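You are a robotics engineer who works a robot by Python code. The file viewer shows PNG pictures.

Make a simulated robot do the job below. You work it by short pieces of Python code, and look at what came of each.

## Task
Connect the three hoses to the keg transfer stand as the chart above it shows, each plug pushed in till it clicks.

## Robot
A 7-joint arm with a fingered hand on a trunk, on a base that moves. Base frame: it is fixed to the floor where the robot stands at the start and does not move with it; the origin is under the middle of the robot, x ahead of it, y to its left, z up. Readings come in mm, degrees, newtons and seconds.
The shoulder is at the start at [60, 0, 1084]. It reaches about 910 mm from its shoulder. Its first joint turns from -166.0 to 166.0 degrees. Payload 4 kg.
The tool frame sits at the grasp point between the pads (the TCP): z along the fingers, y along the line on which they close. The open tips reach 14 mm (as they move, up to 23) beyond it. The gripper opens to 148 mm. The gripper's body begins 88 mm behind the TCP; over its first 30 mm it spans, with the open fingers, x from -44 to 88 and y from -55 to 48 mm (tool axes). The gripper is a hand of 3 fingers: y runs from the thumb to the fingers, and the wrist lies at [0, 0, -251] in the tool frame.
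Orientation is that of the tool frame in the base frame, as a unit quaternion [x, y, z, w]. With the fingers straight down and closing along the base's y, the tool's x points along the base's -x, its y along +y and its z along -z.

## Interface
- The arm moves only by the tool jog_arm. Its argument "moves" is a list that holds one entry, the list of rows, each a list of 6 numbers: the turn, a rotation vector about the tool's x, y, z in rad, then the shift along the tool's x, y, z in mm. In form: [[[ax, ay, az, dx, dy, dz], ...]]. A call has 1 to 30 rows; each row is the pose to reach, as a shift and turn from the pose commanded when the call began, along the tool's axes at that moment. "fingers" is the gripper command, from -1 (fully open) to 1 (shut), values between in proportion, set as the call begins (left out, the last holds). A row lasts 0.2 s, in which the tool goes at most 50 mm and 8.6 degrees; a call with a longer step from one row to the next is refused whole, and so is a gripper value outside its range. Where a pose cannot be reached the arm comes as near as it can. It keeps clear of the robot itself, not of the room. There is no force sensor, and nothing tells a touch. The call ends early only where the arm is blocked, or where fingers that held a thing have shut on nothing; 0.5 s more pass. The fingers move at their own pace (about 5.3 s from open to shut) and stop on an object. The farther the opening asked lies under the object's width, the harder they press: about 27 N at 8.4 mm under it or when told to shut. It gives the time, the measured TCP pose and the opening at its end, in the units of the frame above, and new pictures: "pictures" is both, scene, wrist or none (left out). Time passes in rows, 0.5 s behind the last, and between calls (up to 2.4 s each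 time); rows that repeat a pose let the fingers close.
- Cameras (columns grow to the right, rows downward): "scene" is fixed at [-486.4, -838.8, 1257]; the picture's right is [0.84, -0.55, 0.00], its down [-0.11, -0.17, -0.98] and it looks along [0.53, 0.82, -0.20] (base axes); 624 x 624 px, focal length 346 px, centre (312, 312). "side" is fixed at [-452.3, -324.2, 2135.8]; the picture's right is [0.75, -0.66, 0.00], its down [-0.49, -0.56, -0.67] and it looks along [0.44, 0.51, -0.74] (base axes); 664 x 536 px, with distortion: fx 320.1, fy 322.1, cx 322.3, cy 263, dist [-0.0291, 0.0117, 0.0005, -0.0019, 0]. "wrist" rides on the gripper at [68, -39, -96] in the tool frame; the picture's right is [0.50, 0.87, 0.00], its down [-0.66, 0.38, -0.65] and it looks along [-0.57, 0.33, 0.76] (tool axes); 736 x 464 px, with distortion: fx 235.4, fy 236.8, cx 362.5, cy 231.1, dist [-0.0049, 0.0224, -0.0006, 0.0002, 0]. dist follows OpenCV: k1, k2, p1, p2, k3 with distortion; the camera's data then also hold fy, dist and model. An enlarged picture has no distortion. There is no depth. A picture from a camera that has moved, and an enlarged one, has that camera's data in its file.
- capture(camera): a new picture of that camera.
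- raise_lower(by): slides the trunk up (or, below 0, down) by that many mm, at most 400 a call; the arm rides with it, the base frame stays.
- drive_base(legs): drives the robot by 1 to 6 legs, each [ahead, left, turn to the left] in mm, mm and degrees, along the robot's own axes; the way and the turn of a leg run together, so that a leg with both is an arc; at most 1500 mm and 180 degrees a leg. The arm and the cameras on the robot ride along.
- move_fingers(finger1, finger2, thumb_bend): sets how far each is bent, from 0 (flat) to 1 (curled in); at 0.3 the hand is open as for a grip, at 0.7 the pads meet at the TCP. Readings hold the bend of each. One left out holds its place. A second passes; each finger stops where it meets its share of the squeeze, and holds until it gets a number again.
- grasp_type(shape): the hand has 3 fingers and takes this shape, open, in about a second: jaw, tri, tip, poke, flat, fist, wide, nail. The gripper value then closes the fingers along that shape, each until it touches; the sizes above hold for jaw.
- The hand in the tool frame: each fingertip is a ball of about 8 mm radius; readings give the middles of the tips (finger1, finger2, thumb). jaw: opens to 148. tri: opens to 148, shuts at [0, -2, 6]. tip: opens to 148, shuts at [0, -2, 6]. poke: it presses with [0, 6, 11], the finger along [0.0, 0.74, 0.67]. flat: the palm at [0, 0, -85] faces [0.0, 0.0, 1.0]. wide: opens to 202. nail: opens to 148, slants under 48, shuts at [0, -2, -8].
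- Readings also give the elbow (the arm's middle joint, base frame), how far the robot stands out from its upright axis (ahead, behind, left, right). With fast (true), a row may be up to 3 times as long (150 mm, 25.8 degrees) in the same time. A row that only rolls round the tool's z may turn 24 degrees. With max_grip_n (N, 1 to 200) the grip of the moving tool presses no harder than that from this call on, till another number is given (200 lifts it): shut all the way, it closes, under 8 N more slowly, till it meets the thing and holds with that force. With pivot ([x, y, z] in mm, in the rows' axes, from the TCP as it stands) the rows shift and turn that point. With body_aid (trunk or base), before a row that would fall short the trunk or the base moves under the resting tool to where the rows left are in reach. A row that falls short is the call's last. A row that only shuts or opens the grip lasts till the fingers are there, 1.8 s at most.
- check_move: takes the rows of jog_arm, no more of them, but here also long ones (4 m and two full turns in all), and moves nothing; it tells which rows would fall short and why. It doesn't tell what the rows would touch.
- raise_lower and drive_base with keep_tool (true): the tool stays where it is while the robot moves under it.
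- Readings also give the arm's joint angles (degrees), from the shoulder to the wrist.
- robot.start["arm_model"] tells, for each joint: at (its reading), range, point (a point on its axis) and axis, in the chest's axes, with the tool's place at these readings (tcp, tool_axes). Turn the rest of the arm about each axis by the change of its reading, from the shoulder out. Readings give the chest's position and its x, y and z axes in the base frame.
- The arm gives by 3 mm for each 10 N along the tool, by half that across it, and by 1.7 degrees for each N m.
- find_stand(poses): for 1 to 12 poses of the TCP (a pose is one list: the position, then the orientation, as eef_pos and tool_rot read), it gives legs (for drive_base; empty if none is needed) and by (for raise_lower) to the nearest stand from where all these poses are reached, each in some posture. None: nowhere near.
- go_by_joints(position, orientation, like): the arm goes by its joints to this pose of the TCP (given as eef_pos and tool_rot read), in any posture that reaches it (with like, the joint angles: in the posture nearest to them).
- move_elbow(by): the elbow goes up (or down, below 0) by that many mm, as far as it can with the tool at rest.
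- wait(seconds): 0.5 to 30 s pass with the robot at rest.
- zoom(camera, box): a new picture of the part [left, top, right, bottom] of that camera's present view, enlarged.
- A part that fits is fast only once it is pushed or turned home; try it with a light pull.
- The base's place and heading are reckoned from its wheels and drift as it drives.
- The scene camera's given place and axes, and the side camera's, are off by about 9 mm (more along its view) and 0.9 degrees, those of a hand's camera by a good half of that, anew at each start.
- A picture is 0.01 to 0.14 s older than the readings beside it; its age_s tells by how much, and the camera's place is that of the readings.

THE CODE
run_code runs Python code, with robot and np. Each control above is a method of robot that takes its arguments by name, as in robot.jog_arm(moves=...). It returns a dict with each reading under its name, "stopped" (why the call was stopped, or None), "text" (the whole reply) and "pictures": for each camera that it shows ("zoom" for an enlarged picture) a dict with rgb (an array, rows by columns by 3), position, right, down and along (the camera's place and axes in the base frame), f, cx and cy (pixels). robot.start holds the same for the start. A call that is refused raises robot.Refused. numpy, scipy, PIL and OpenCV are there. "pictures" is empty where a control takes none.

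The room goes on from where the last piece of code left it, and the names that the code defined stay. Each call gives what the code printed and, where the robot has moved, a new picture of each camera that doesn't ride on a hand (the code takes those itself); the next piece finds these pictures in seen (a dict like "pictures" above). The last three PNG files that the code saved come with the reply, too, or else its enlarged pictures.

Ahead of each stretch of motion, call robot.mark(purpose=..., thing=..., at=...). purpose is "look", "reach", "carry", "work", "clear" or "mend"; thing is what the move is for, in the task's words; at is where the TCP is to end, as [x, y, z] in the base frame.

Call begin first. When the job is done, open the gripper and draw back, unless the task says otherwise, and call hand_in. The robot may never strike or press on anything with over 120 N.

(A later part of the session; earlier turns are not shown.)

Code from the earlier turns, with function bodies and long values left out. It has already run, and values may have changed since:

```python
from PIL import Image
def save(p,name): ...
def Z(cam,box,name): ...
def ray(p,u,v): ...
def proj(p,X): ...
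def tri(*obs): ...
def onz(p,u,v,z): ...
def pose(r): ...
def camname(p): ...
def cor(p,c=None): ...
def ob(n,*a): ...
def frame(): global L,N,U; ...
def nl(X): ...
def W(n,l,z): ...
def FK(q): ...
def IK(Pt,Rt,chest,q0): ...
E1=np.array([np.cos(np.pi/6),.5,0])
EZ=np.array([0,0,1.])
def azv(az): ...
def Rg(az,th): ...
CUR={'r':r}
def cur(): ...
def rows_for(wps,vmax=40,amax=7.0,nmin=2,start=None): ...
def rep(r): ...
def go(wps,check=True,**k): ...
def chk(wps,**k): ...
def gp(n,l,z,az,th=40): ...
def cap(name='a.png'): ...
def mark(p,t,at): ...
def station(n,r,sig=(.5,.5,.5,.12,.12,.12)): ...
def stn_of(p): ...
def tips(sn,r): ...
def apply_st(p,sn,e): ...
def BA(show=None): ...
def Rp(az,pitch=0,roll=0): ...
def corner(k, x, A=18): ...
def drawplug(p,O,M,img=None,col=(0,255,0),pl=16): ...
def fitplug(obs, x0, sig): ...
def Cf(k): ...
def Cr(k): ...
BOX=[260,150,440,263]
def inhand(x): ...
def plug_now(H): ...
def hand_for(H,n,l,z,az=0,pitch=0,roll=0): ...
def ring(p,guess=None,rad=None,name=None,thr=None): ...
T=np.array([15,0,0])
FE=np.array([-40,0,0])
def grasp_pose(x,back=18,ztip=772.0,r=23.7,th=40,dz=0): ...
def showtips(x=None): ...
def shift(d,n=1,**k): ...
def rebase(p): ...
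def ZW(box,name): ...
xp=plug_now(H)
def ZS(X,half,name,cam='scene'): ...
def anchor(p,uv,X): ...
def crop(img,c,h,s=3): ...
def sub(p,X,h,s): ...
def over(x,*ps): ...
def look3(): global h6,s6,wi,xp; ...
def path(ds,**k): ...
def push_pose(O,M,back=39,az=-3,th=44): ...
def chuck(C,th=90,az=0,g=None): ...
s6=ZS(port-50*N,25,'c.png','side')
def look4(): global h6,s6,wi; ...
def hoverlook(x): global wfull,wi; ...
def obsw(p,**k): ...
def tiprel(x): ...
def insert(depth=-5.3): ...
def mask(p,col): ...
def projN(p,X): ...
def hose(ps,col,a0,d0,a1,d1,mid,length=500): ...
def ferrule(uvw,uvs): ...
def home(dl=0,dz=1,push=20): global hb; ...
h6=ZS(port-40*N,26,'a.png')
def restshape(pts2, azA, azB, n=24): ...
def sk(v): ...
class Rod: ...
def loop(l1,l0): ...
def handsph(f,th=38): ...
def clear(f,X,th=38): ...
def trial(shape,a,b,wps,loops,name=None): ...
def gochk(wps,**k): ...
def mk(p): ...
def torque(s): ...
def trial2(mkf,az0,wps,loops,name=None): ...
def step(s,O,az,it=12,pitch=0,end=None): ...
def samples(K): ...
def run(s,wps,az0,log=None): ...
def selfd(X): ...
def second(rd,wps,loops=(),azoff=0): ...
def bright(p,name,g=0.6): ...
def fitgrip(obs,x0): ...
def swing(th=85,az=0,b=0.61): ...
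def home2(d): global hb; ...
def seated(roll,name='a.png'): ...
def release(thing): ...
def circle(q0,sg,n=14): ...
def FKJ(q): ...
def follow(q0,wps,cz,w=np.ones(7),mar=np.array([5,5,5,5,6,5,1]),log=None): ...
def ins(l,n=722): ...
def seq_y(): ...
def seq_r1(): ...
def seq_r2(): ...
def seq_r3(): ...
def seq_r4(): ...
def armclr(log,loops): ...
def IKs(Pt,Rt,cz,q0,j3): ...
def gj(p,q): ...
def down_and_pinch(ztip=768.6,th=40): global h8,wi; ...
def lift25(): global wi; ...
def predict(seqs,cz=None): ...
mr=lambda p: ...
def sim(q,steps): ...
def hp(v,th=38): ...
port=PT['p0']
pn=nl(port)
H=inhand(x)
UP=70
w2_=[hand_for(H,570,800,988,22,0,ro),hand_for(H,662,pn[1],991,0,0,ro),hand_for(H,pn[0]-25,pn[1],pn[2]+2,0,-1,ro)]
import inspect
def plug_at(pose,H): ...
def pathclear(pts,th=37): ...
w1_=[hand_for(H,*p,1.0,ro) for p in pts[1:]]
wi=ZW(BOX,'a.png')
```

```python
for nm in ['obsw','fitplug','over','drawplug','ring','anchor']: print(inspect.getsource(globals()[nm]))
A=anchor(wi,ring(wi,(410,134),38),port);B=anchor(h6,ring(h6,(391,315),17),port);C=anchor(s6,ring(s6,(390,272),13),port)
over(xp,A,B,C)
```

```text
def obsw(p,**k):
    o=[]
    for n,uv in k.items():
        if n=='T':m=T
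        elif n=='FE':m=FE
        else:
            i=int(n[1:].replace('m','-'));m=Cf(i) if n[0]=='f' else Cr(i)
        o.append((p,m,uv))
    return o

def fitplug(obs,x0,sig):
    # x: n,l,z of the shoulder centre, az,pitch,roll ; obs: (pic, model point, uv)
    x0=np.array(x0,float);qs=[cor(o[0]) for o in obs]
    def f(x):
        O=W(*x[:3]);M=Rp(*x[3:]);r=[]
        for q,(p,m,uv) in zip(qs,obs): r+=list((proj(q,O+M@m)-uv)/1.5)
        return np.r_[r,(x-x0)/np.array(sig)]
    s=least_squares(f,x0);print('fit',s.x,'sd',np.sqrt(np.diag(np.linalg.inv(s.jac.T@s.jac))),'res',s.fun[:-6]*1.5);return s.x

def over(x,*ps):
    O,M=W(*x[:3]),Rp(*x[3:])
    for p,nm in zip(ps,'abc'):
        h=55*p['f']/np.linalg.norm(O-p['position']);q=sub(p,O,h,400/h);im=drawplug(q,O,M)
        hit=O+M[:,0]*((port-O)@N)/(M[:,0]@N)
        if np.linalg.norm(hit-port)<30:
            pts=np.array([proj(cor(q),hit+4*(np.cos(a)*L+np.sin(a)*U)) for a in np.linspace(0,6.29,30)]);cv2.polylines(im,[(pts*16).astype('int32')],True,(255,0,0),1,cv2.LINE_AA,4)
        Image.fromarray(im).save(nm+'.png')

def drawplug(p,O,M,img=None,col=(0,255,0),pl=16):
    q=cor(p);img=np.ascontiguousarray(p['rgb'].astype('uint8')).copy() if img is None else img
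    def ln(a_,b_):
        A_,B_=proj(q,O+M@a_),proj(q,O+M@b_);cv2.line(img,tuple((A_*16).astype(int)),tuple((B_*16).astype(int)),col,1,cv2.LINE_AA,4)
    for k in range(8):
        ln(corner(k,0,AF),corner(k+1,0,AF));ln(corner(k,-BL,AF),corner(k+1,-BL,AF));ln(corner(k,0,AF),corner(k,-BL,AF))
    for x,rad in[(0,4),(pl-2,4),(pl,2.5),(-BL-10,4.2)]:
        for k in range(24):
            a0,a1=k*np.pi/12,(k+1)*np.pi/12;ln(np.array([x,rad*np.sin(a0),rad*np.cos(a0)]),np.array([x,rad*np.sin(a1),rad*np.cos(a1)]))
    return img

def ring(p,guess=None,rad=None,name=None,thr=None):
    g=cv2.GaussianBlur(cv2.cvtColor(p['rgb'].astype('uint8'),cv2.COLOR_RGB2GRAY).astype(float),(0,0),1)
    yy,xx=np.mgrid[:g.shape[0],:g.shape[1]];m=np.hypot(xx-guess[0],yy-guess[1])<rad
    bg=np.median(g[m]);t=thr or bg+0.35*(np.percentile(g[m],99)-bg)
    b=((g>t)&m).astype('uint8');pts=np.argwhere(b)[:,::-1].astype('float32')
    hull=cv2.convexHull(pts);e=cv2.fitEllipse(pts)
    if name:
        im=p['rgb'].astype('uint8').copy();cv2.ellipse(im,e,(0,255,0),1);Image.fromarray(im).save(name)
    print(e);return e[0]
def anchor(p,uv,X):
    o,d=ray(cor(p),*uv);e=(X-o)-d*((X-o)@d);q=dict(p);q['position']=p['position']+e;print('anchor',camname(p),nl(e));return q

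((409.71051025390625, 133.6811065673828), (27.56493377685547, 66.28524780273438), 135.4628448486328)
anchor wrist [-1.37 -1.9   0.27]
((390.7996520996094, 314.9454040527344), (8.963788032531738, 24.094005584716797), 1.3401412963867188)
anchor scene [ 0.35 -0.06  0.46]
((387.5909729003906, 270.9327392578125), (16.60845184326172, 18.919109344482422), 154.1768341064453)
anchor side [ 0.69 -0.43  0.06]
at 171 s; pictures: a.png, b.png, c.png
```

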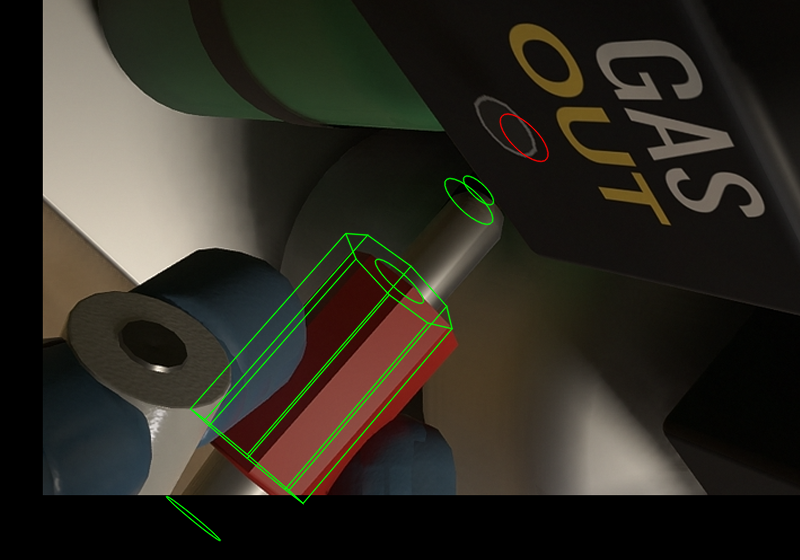

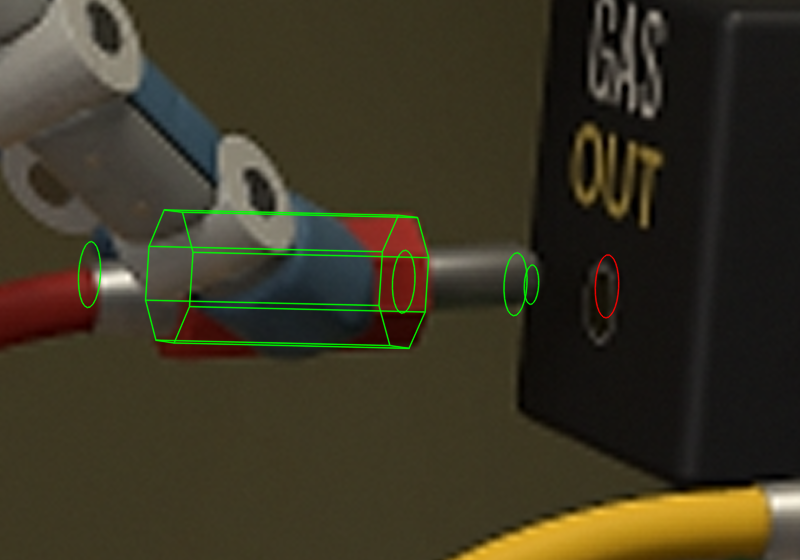

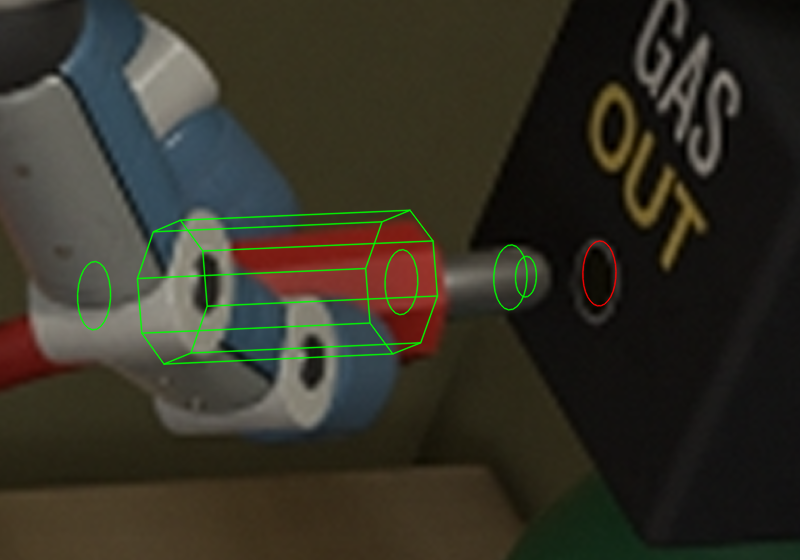

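```python
C=anchor(s6,ring(s6,(390,272),11),port)
O,M=W(*xp[:3]),Rp(*xp[3:])
for i in range(-3,4): print(i,proj(cor(wi),O+M@Cf(i)),proj(cor(wi),O+M@Cr(i)))
print(T,FE,proj(cor(wi),O+M@T))
def crop(p,box,k,name,g=0.6):
    im=Image.fromarray((255*(p['rgb']/255.)**g).astype('uint8')).crop(box);im=im.resize((im.width*k,im.height*k),Image.BICUBIC);im.save(name)
crop(wi,(140,170,440,461),3,'a.png');crop(h6,(220,265,420,365),5,'b.png');crop(s6,(240,230,420,320),5,'c.png')
```

```text
((389.98779296875, 271.5516052246094), (10.313822746276855, 18.597442626953125), 0.060381367802619934)
anchor side [-0.31  0.22  0.01]
-3 [342.98 323.09] [217.2  470.23]
-2 [364.53 328.88] [233.34 483.26]
-1 [359.93 309.93] [221.14 472.49]
0 [328.59 275.18] [184.56 441.57]
1 [290.31 247.56] [147.27 410.55]
2 [270.85 245.25] [134.23 400.18]
3 [279.81 266.87] [150.54 414.36]
[15  0  0] [-40   0   0] [383.5  211.96]
at 171 s; pictures: a.png, b.png, c.png
```

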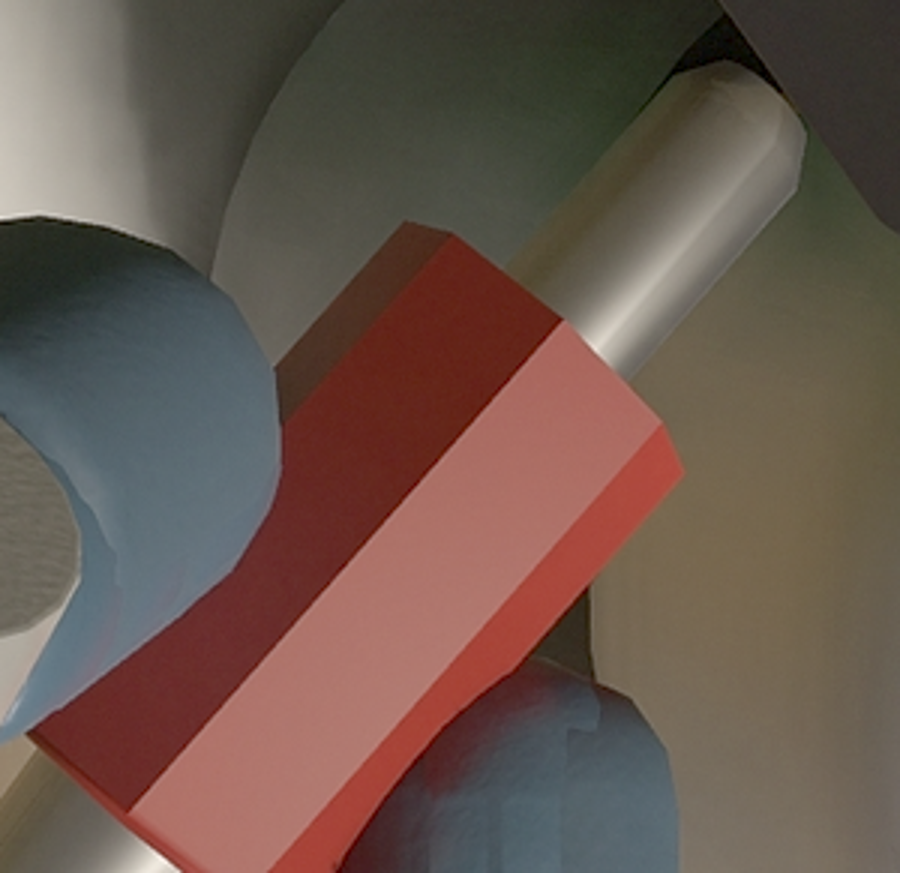

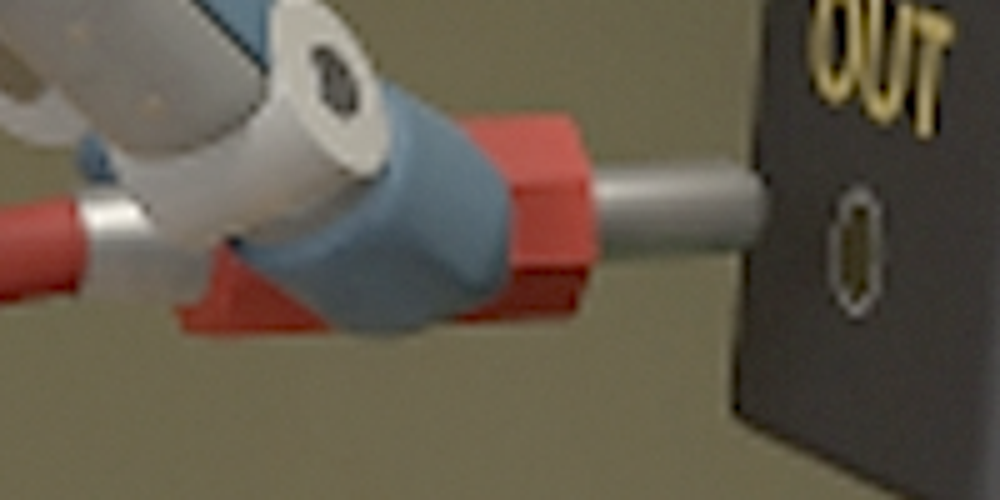

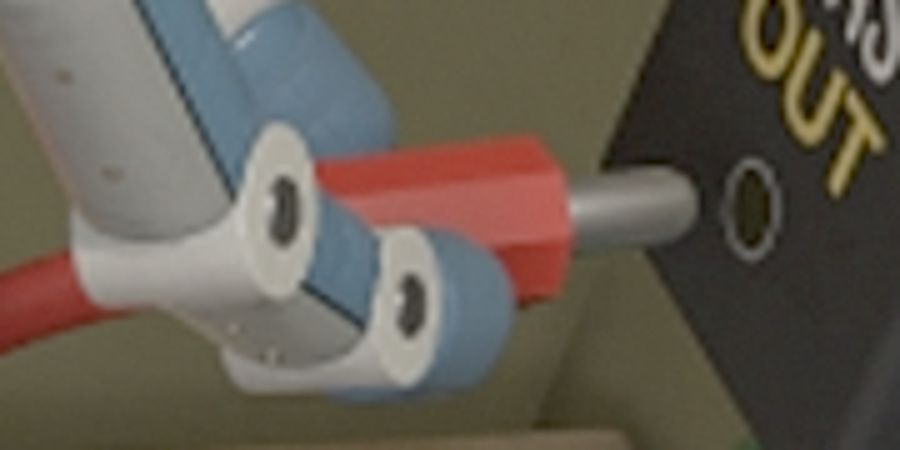

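```python
cw=lambda u,v:(140+(u-1)/3,170+(v-1)/3); ch_=lambda u,v:(220+(u-2)/5,265+(v-2)/5); cs=lambda u,v:(240+(u-2)/5,230+(v-2)/5)
x=fitplug(obsw(A,f2=cw(408,220),f1=cw(453,233),f0=cw(563,319),fm1=cw(663,422),fm2=cw(685,471),r0=cw(128,810),r1=cw(27,731),T=cw(742,120))+obsw(B,T=ch_(752,205),FE=ch_(82,245))+obsw(C,T=cs(680,204)),xp,[5,5,5,10,10,20]);over(x,A,B,C);print(x[:3]-pn)
H=inhand(x);e_=hand_for(H,pn[0]-5.3,pn[1],pn[2],0,0.7,x[5]);print('finger1',nl(e_[0]+e_[1]@np.array([71,41,6.7])))
```

```text
fit [718.72 774.2  989.22   2.08   3.4   -8.46] sd [0.1  0.18 0.29 0.4  0.58 1.16] res [-0.91  1.02 -0.2   0.56 -0.21 -0.07 -0.44 -0.59  0.49  0.33  1.17  1.83  0.28 -2.99  2.02 -1.21 -2.93  0.8  -2.42  0.36 -1.49  0.56]
[-26.21  -3.96   3.16]
finger1 [ 795.93  764.45 1039.27]
at 171 s; pictures: a.png, b.png, c.png
```

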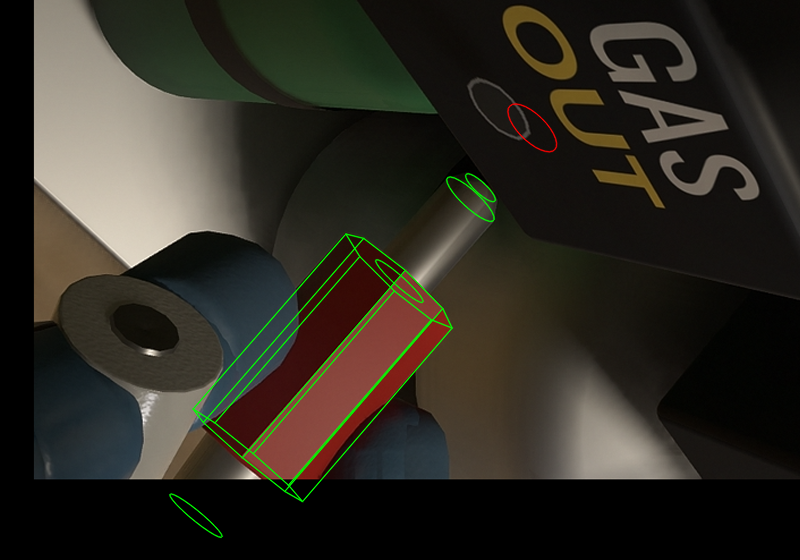

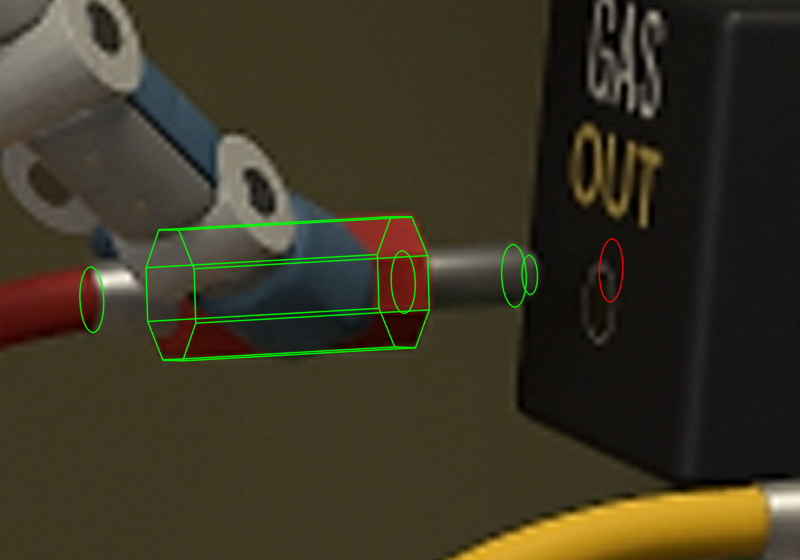

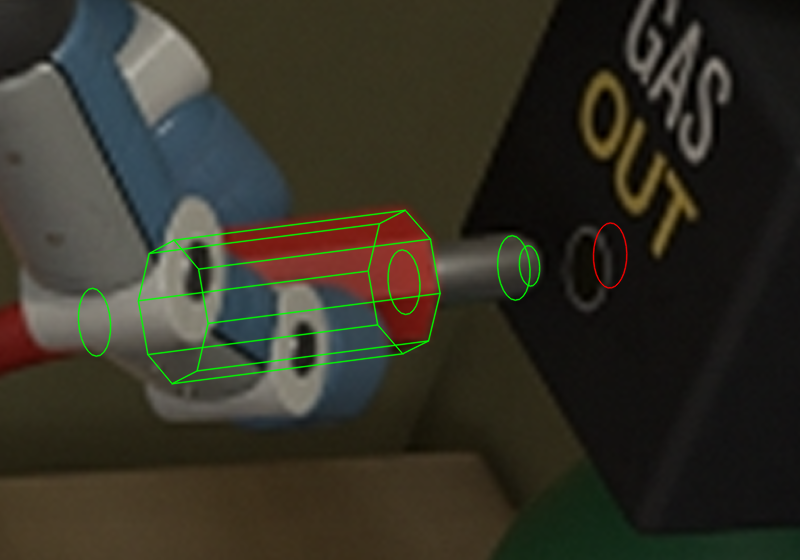

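```python
mark('work','red hose plug into GAS OUT',e_[0]); insert(); look3()
```

```text
t 173.1 stop None tcp [ 724.39  775.36 1000.2 ] az -8.39 tilt 33.44 roll 0.28 
 q [-23.3, 71.1, -87.3, 36.3, 59.3, 74.8, 90.7] bend [0.3, 0.67, 0.65] tips [[70.9, 41.2, 6.7], [-11.2, 2.4, 9.2], [-0.3, -23.3, 9.0]] trunk 1016.8
pred [-5.57  0.64  0.66] [ 0.13  0.67 -8.  ]
at 173 s; pictures: scene, side, a.png, b.png, c.png
```

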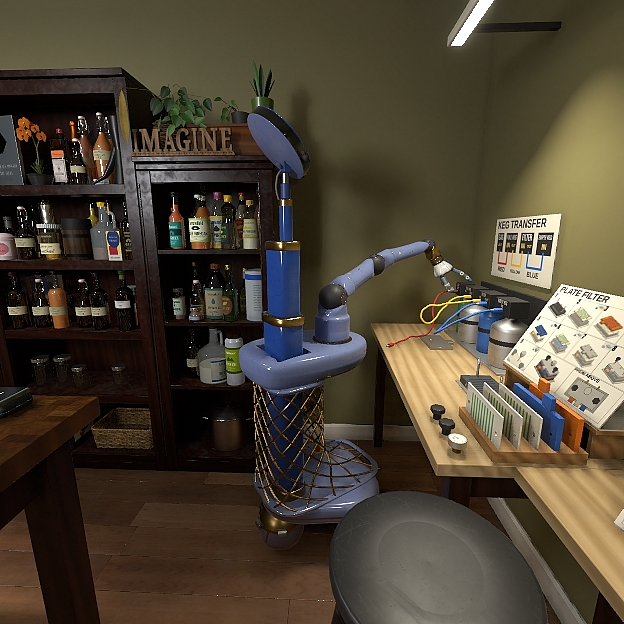

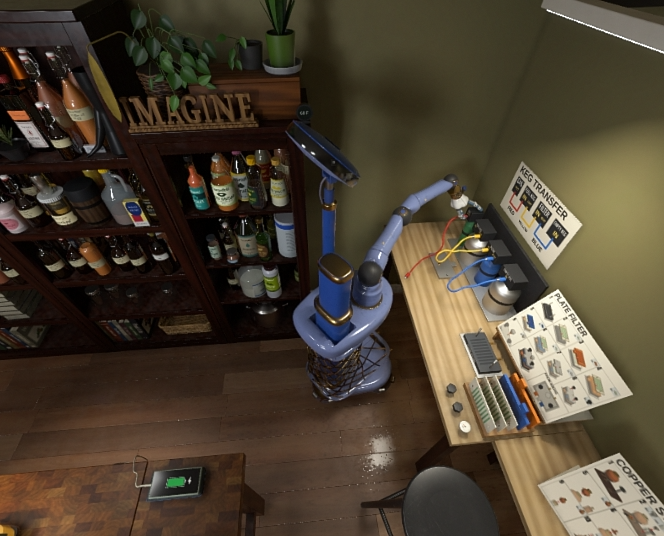

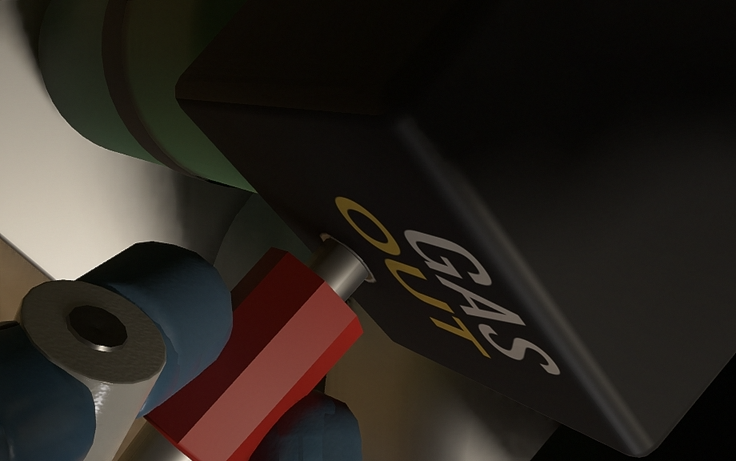

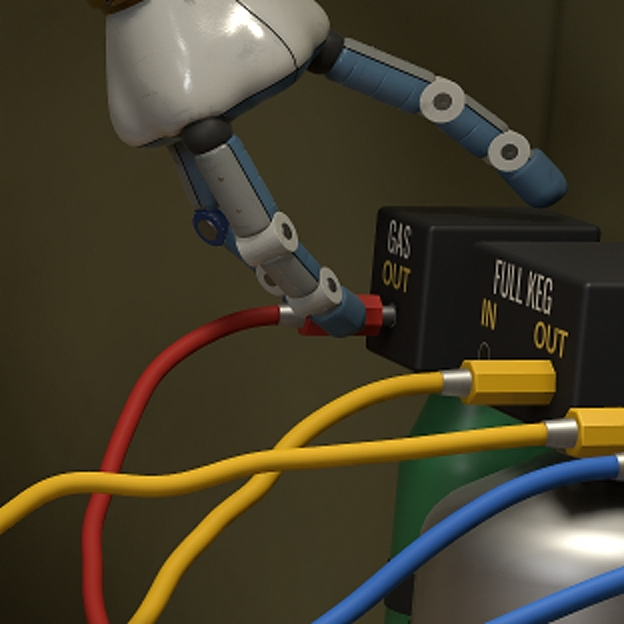

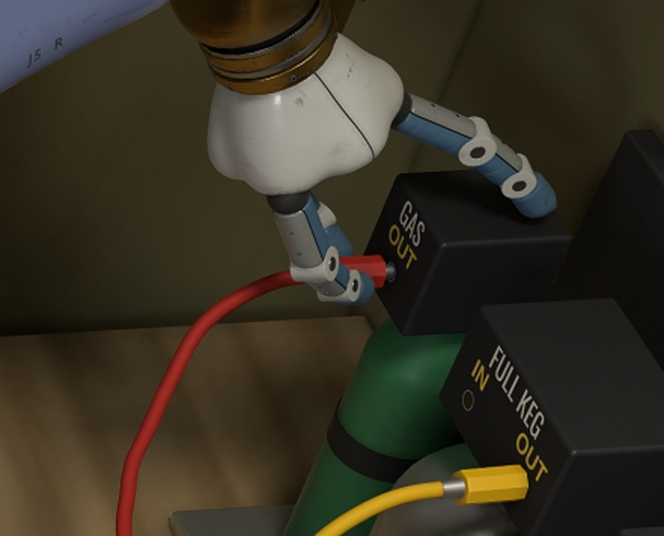

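```python
A2=anchor(wi,(348,258),port);B2=dict(h6,position=B['position']);
x2=fitplug(obsw(A2,f2=(274,246),f1=(288,252),f0=(324,281),fm1=(356,317),fm2=(363,332))+obsw(B2,FE=(279,315)),xp,[5,1,1,10,10,20]);print(x2[:3]-pn);over(x2,A2,B2)
Cc=port-47*N-1.5*U+0.5*L
for th_,az_ in((85,0),(82,0),(85,-5),(80,-4)):
    print(th_,az_);predict([[chuck(Cc+1.5*U,60,az_,6*EZ-5*E1),chuck(Cc,th_,az_)],[chuck(Cc+19*N,th_,az_)]])
```

```text
anchor wrist [-1.67 -1.75  0.54]
fit [738.46 778.75 986.69  -0.92   2.25  -6.86] sd [0.13 0.35 0.63 0.9  0.99 1.36] res [-0.93  0.26  0.51 -0.15  0.18  0.56  0.2  -1.21  1.04  0.06 -2.95  0.9 ]
[-6.47  0.58  0.63]
85 0
zmin 996 n 121..302 J6min 8 maxstep 6 err 0 [-59.  94. -92.  93.  75.   8.  78.] [121. 729. 996.]
zmin 995 n 131..140 J6min 8 maxstep 2 err 0 [-56.  94. -93.  90.  75.   8.  79.] [140. 728. 995.]
82 0
zmin 1018 n 122..302 J6min 9 maxstep 6 err 0 [-59.  90. -90.  93.  75.   9.  75.] [ 122.  729. 1018.]
zmin 1016 n 132..141 J6min 9 maxstep 2 err 0 [-56.  90. -91.  90.  75.   9.  76.] [ 141.  728. 1016.]
85 -5
zmin 952 n 132..302 J6min 21 maxstep 6 err 0 [ -57.  102. -102.   89.   64.   21.   98.] [132. 723. 952.]
zmin 953 n 142..151 J6min 21 maxstep 2 err 0 [ -54.  102. -102.   85.   64.   21.   99.] [151. 722. 953.]
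80 -4
zmin 991 n 130..302 J6min 20 maxstep 6 err 0 [-58.  95. -98.  89.  66.  20.  89.] [130. 728. 991.]
zmin 991 n 140..149 J6min 20 maxstep 2 err 0 [-55.  95. -98.  86.  66.  20.  90.] [149. 727. 991.]
at 173 s; pictures: a.png, b.png
```

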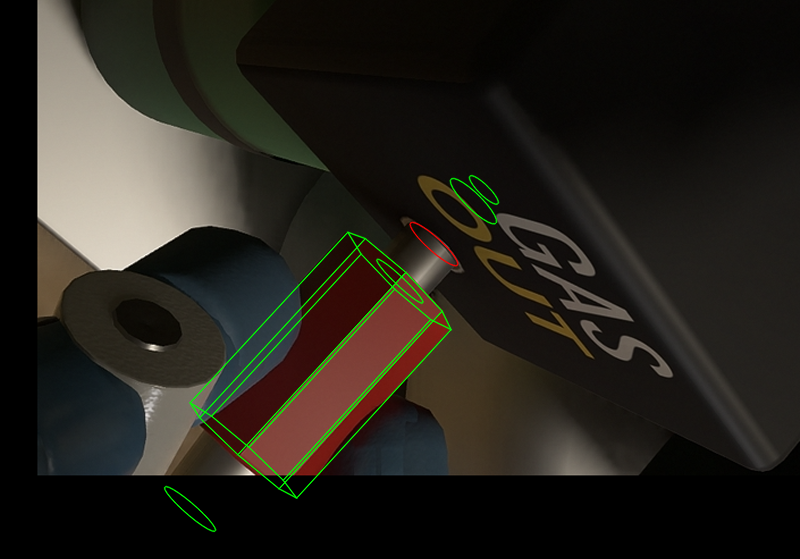

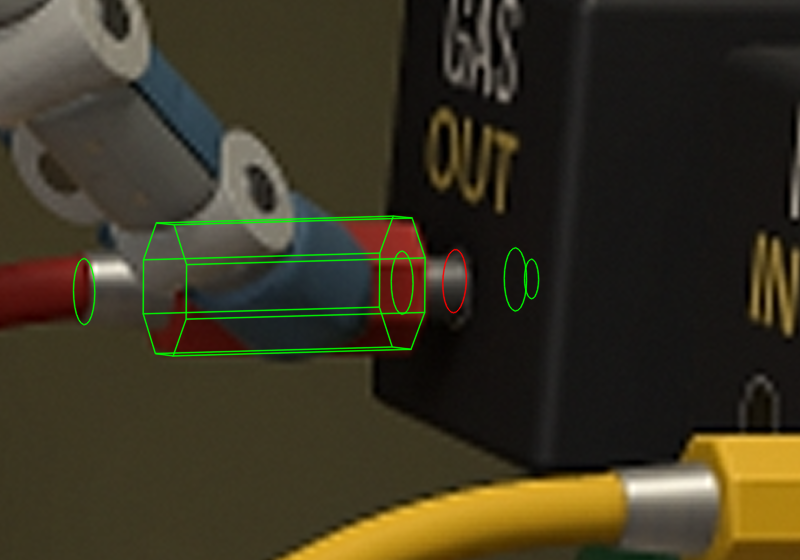

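```python
mark('reach','red hose plug at GAS OUT',chuck(Cc,85,0)[0]); swing(85,0,0.6)
```

```text
every row is in reach
fingertips at the last pose, as now bent (base frame): [[1030.0, 208.0, 1065.0], [1022.0, 205.0, 975.0], [1038.0, 227.0, 972.0]]
t 174.4 stop None tcp [725.38 774.86 999.4 ] az -8.53 tilt 33.63 roll 0.26 
 q [-23.2, 71.1, -87.4, 36.3, 59.3, 74.6, 90.7] bend [0.3, 0.6, 0.6] tips [[70.9, 41.2, 6.7], [-22.5, 12.7, 5.9], [0.1, -27.4, 5.7]] trunk 1016.8
t 177.5 stop None tcp [692.23 778.38 983.4 ] az 0.37 tilt 84.91 roll 0.04 
 q [-59.5, 94.1, -92.4, 93.4, 77.6, 8.1, 76.5] bend [0.6, 0.6, 0.6] tips [[22.8, 13.0, 5.7], [-22.8, 12.3, 5.9], [-0.3, -26.0, 5.7]] trunk 1017.1
elbow [120.74 727.99 993.7 ]
at 177 s; pictures: scene, side, a.png, b.png, c.png
```

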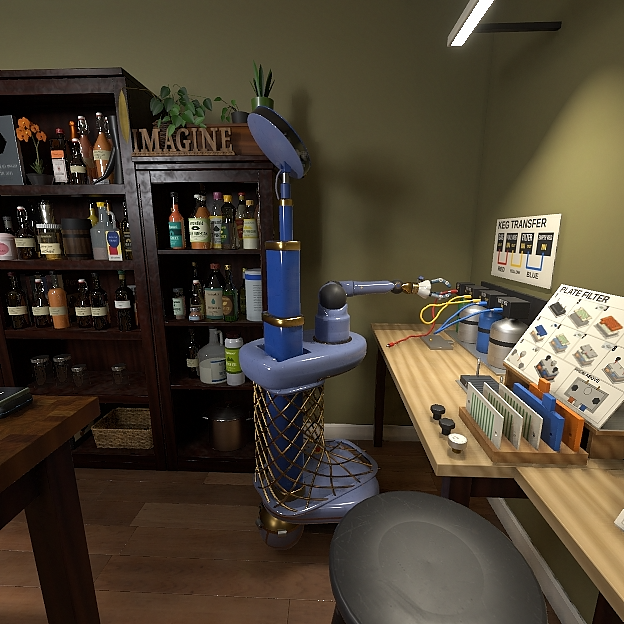

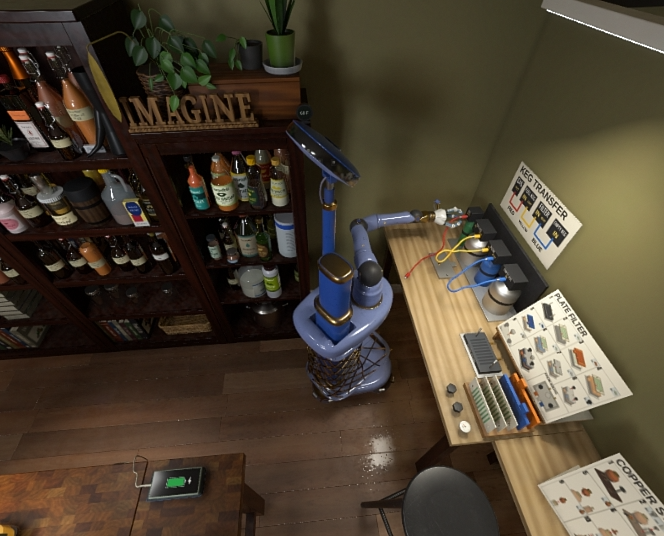

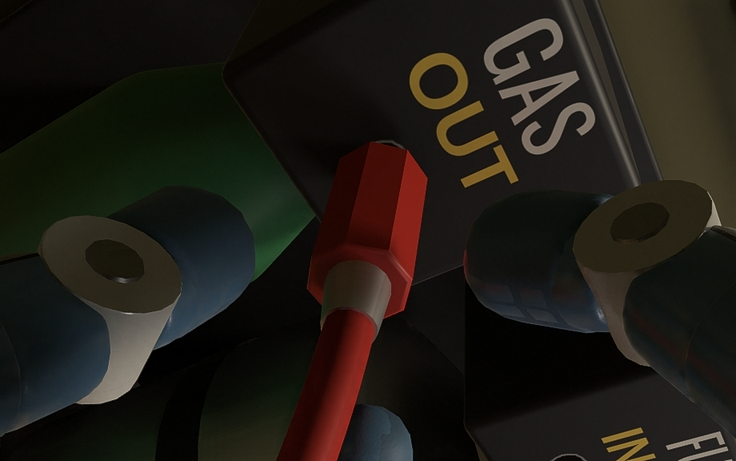

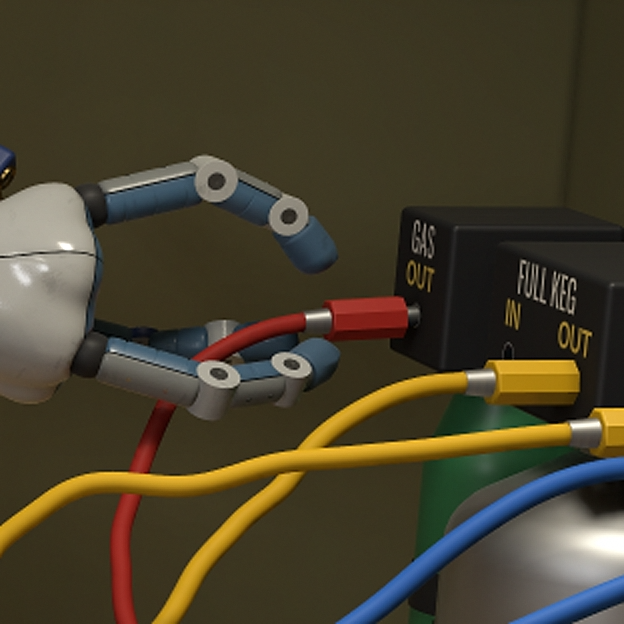

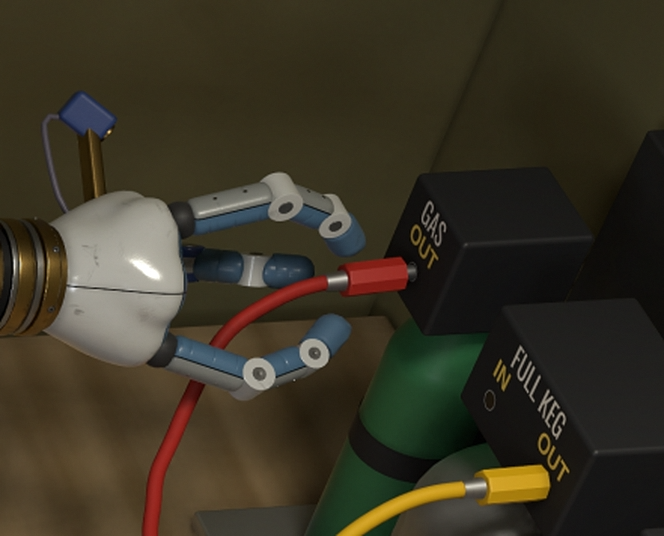

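```python
d=ferrule((349,328),(305,322))
```

```text
ferrule from tip centre [ 1.42 -0.54 -0.89] [0.4, 0.4]
at 177 s; pictures: none, as the robot has not moved
```

```python
mark('work','red hose plug pushed home in GAS OUT',chuck(port-28.5*N,85,0)[0]); home2(d)
```

```text
t 179.3 stop None tcp [692.63 777.68 987.2 ] az -0.16 tilt 85.06 roll -0.02 
 q [-59.6, 93.9, -92.4, 93.6, 77.5, 7.9, 76.2] bend [0.7, 0.67, 0.68] tips [[6.5, 3.8, 6.1], [-10.9, 5.6, 6.2], [0.4, -14.0, 6.8]] trunk 1017.2
shift [0.  0.  1.3] push 19.523009452089738 0.48936420524314594 2.1927705183249184
t 181.0 stop None tcp [701.99 780.48 988.3 ] az -0.91 tilt 85.02 roll -0.09 
 q [-57.4, 94.2, -93.1, 91.1, 77.0, 8.7, 77.1] bend [0.71, 0.7, 0.67] tips [[6.0, 4.0, 5.0], [-7.5, 6.5, 5.5], [0.2, -11.1, 4.5]] trunk 1016.8
at 181 s; pictures: scene, side, a.png, b.png, c.png
```

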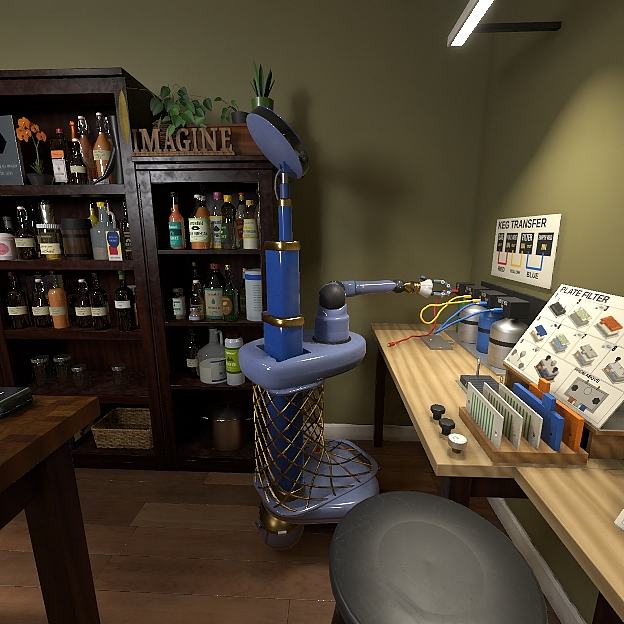

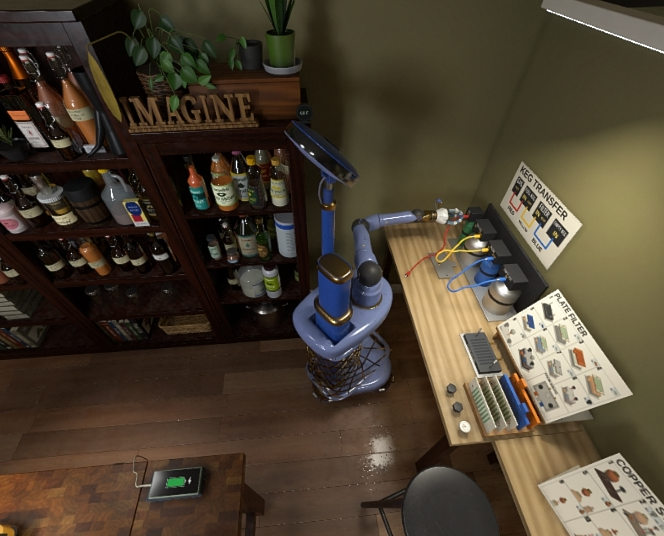

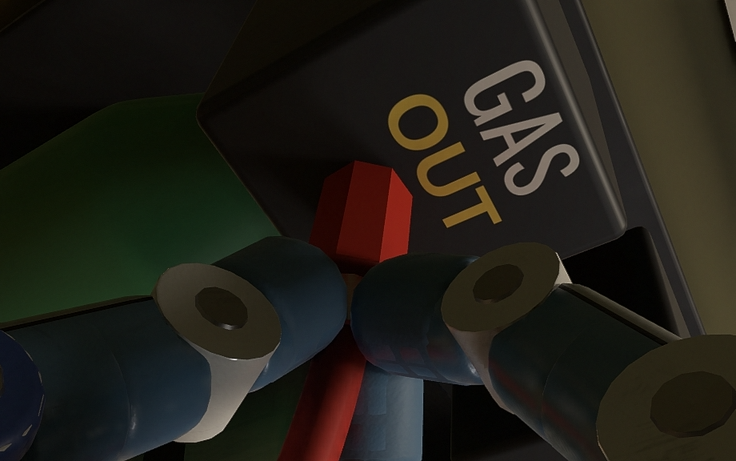

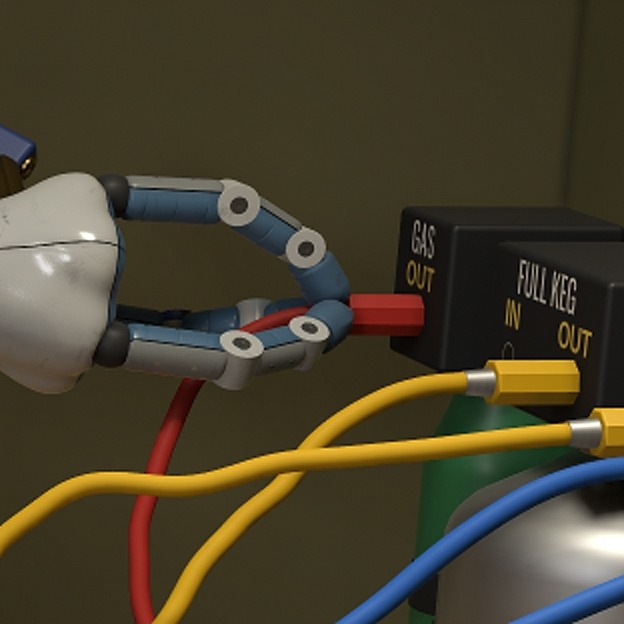

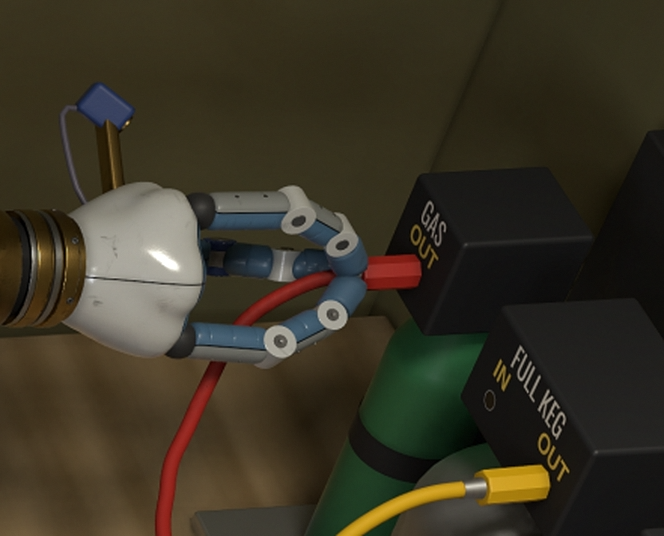

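```python
mark('work','red hose plug at GAS OUT: light pull',chuck(port-43.5*N,85,0)[0])
path([(-8,-.5,-.3),(-12.5,-.8,-.5),(-15,-.8,-.5)]); seated(-7,'c.png')
s8=ZS(W(440,560,780),40,'b.png','side'); h8=ZS(W(440,560,780),40,'a.png')
```

```text
t 181.9 stop None tcp [700.01 778.27 987.9 ] az -0.16 tilt 85.06 roll -0.02 
 q [-58.5, 93.6, -92.4, 92.5, 77.1, 7.9, 76.4] bend [0.71, 0.7, 0.67] tips [[6.0, 4.0, 5.0], [-7.1, 4.9, 5.1], [-0.2, -12.0, 5.2]] trunk 1016.9
at 182 s; pictures: scene, side, c.png, b.png, a.png
```

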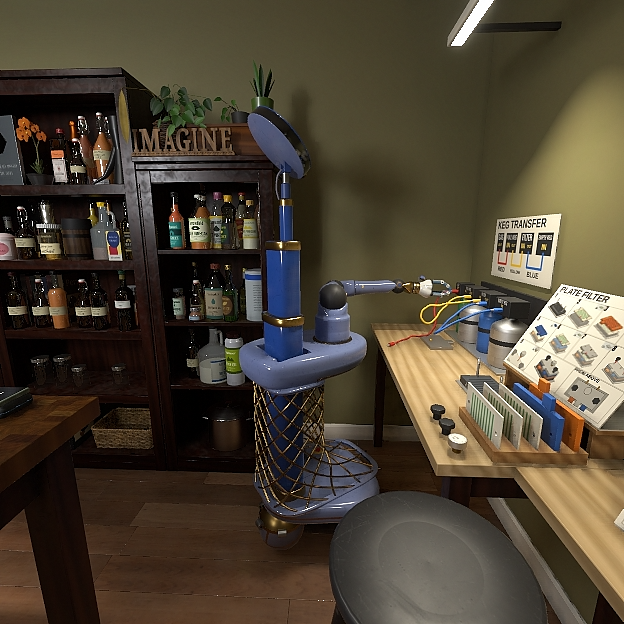

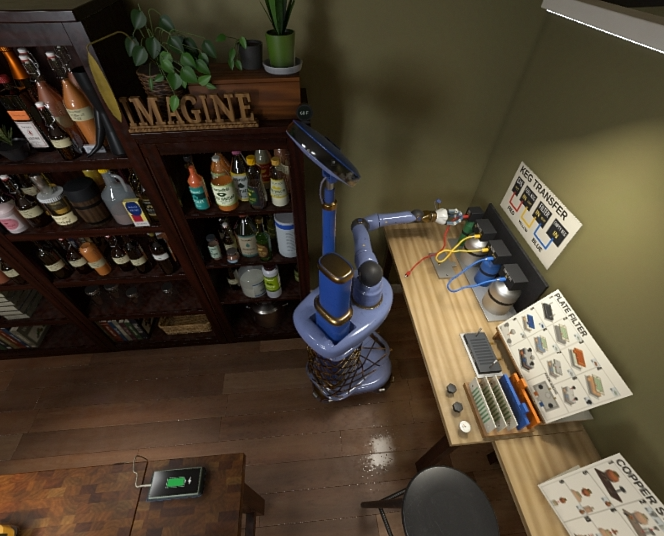

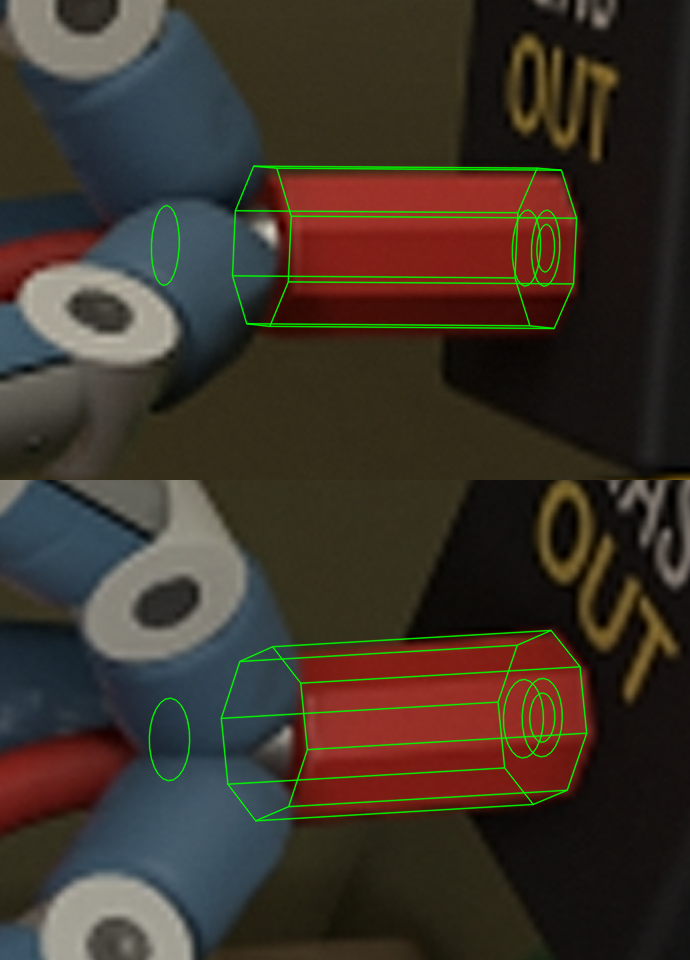

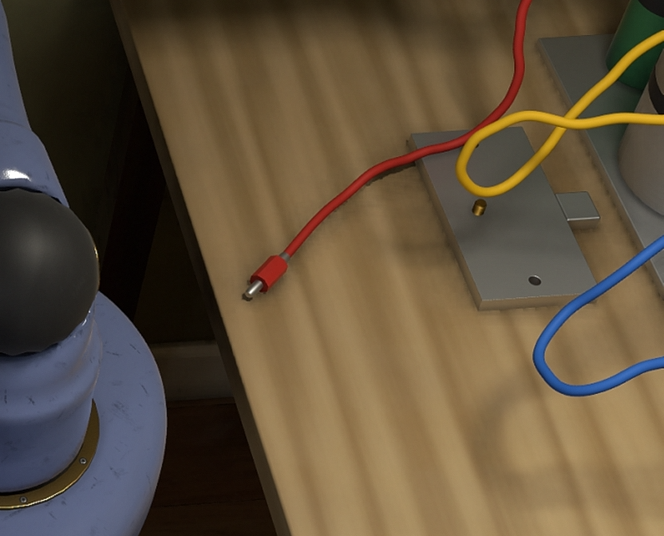

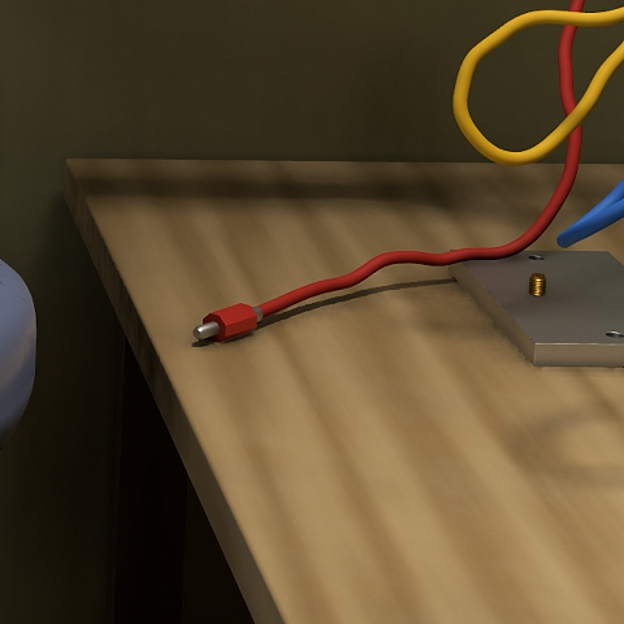

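```python
X,e=tri((cor(s8),270,272),(cor(h8),235,320));print(nl(X),e)
s8=ZS(X,22,'b.png','side'); h8=ZS(X,22,'a.png')
```

```text
[395.11 575.86 769.57] [1.0, 1.0]
at 182 s; pictures: b.png, a.png
```

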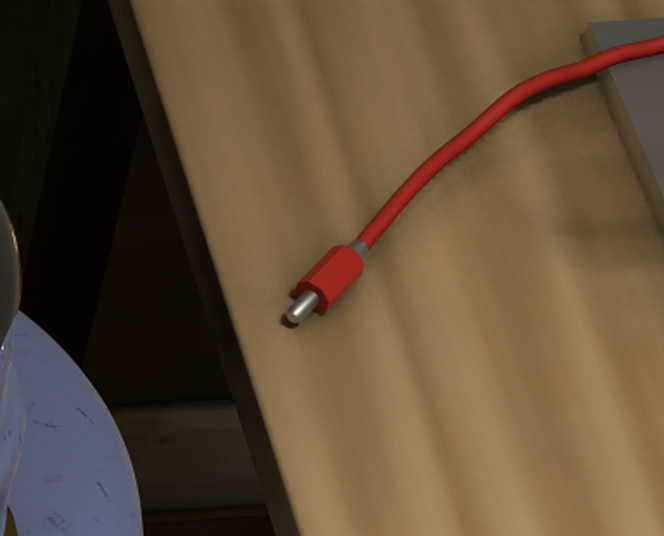

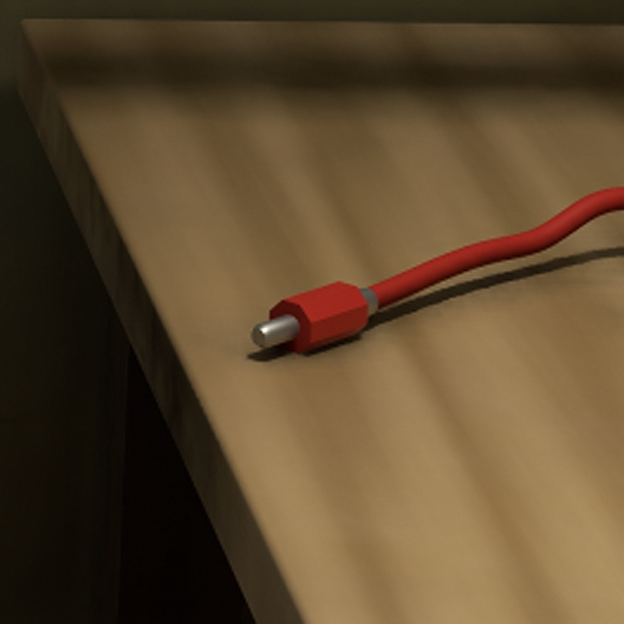

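```python
x=fitplug(obsw(s8,T=(293,316),FE=(364,242))+obsw(h8,T=(262,334),FE=(372,298)),[385,564,769,225,0,0],[20,20,1.5,20,8,1])
crop(h8,(235,265,395,375),6,'a.png',.7);crop(s8,(265,220,395,340),6,'b.png',.7)
ims=[]
for p in(h8,s8):
    O=W(*x[:3]);k=42*p['f']/np.linalg.norm(O-p['position']);q=sub(p,O-12*azv(x[3]),k,350/k);ims.append(drawplug(q,O,Rp(*x[3:]))[:480,:690])
Image.fromarray(np.vstack(ims)).save('c.png')
```

```text
fit [382.94 565.66 768.86 221.07  -2.03   0.  ] sd [0.36 0.87 0.52 0.68 0.7  1.  ] res [ 0.82 -2.11 -0.68  2.22  0.1   1.03 -0.2  -1.14]
at 182 s; pictures: a.png, b.png, c.png
```

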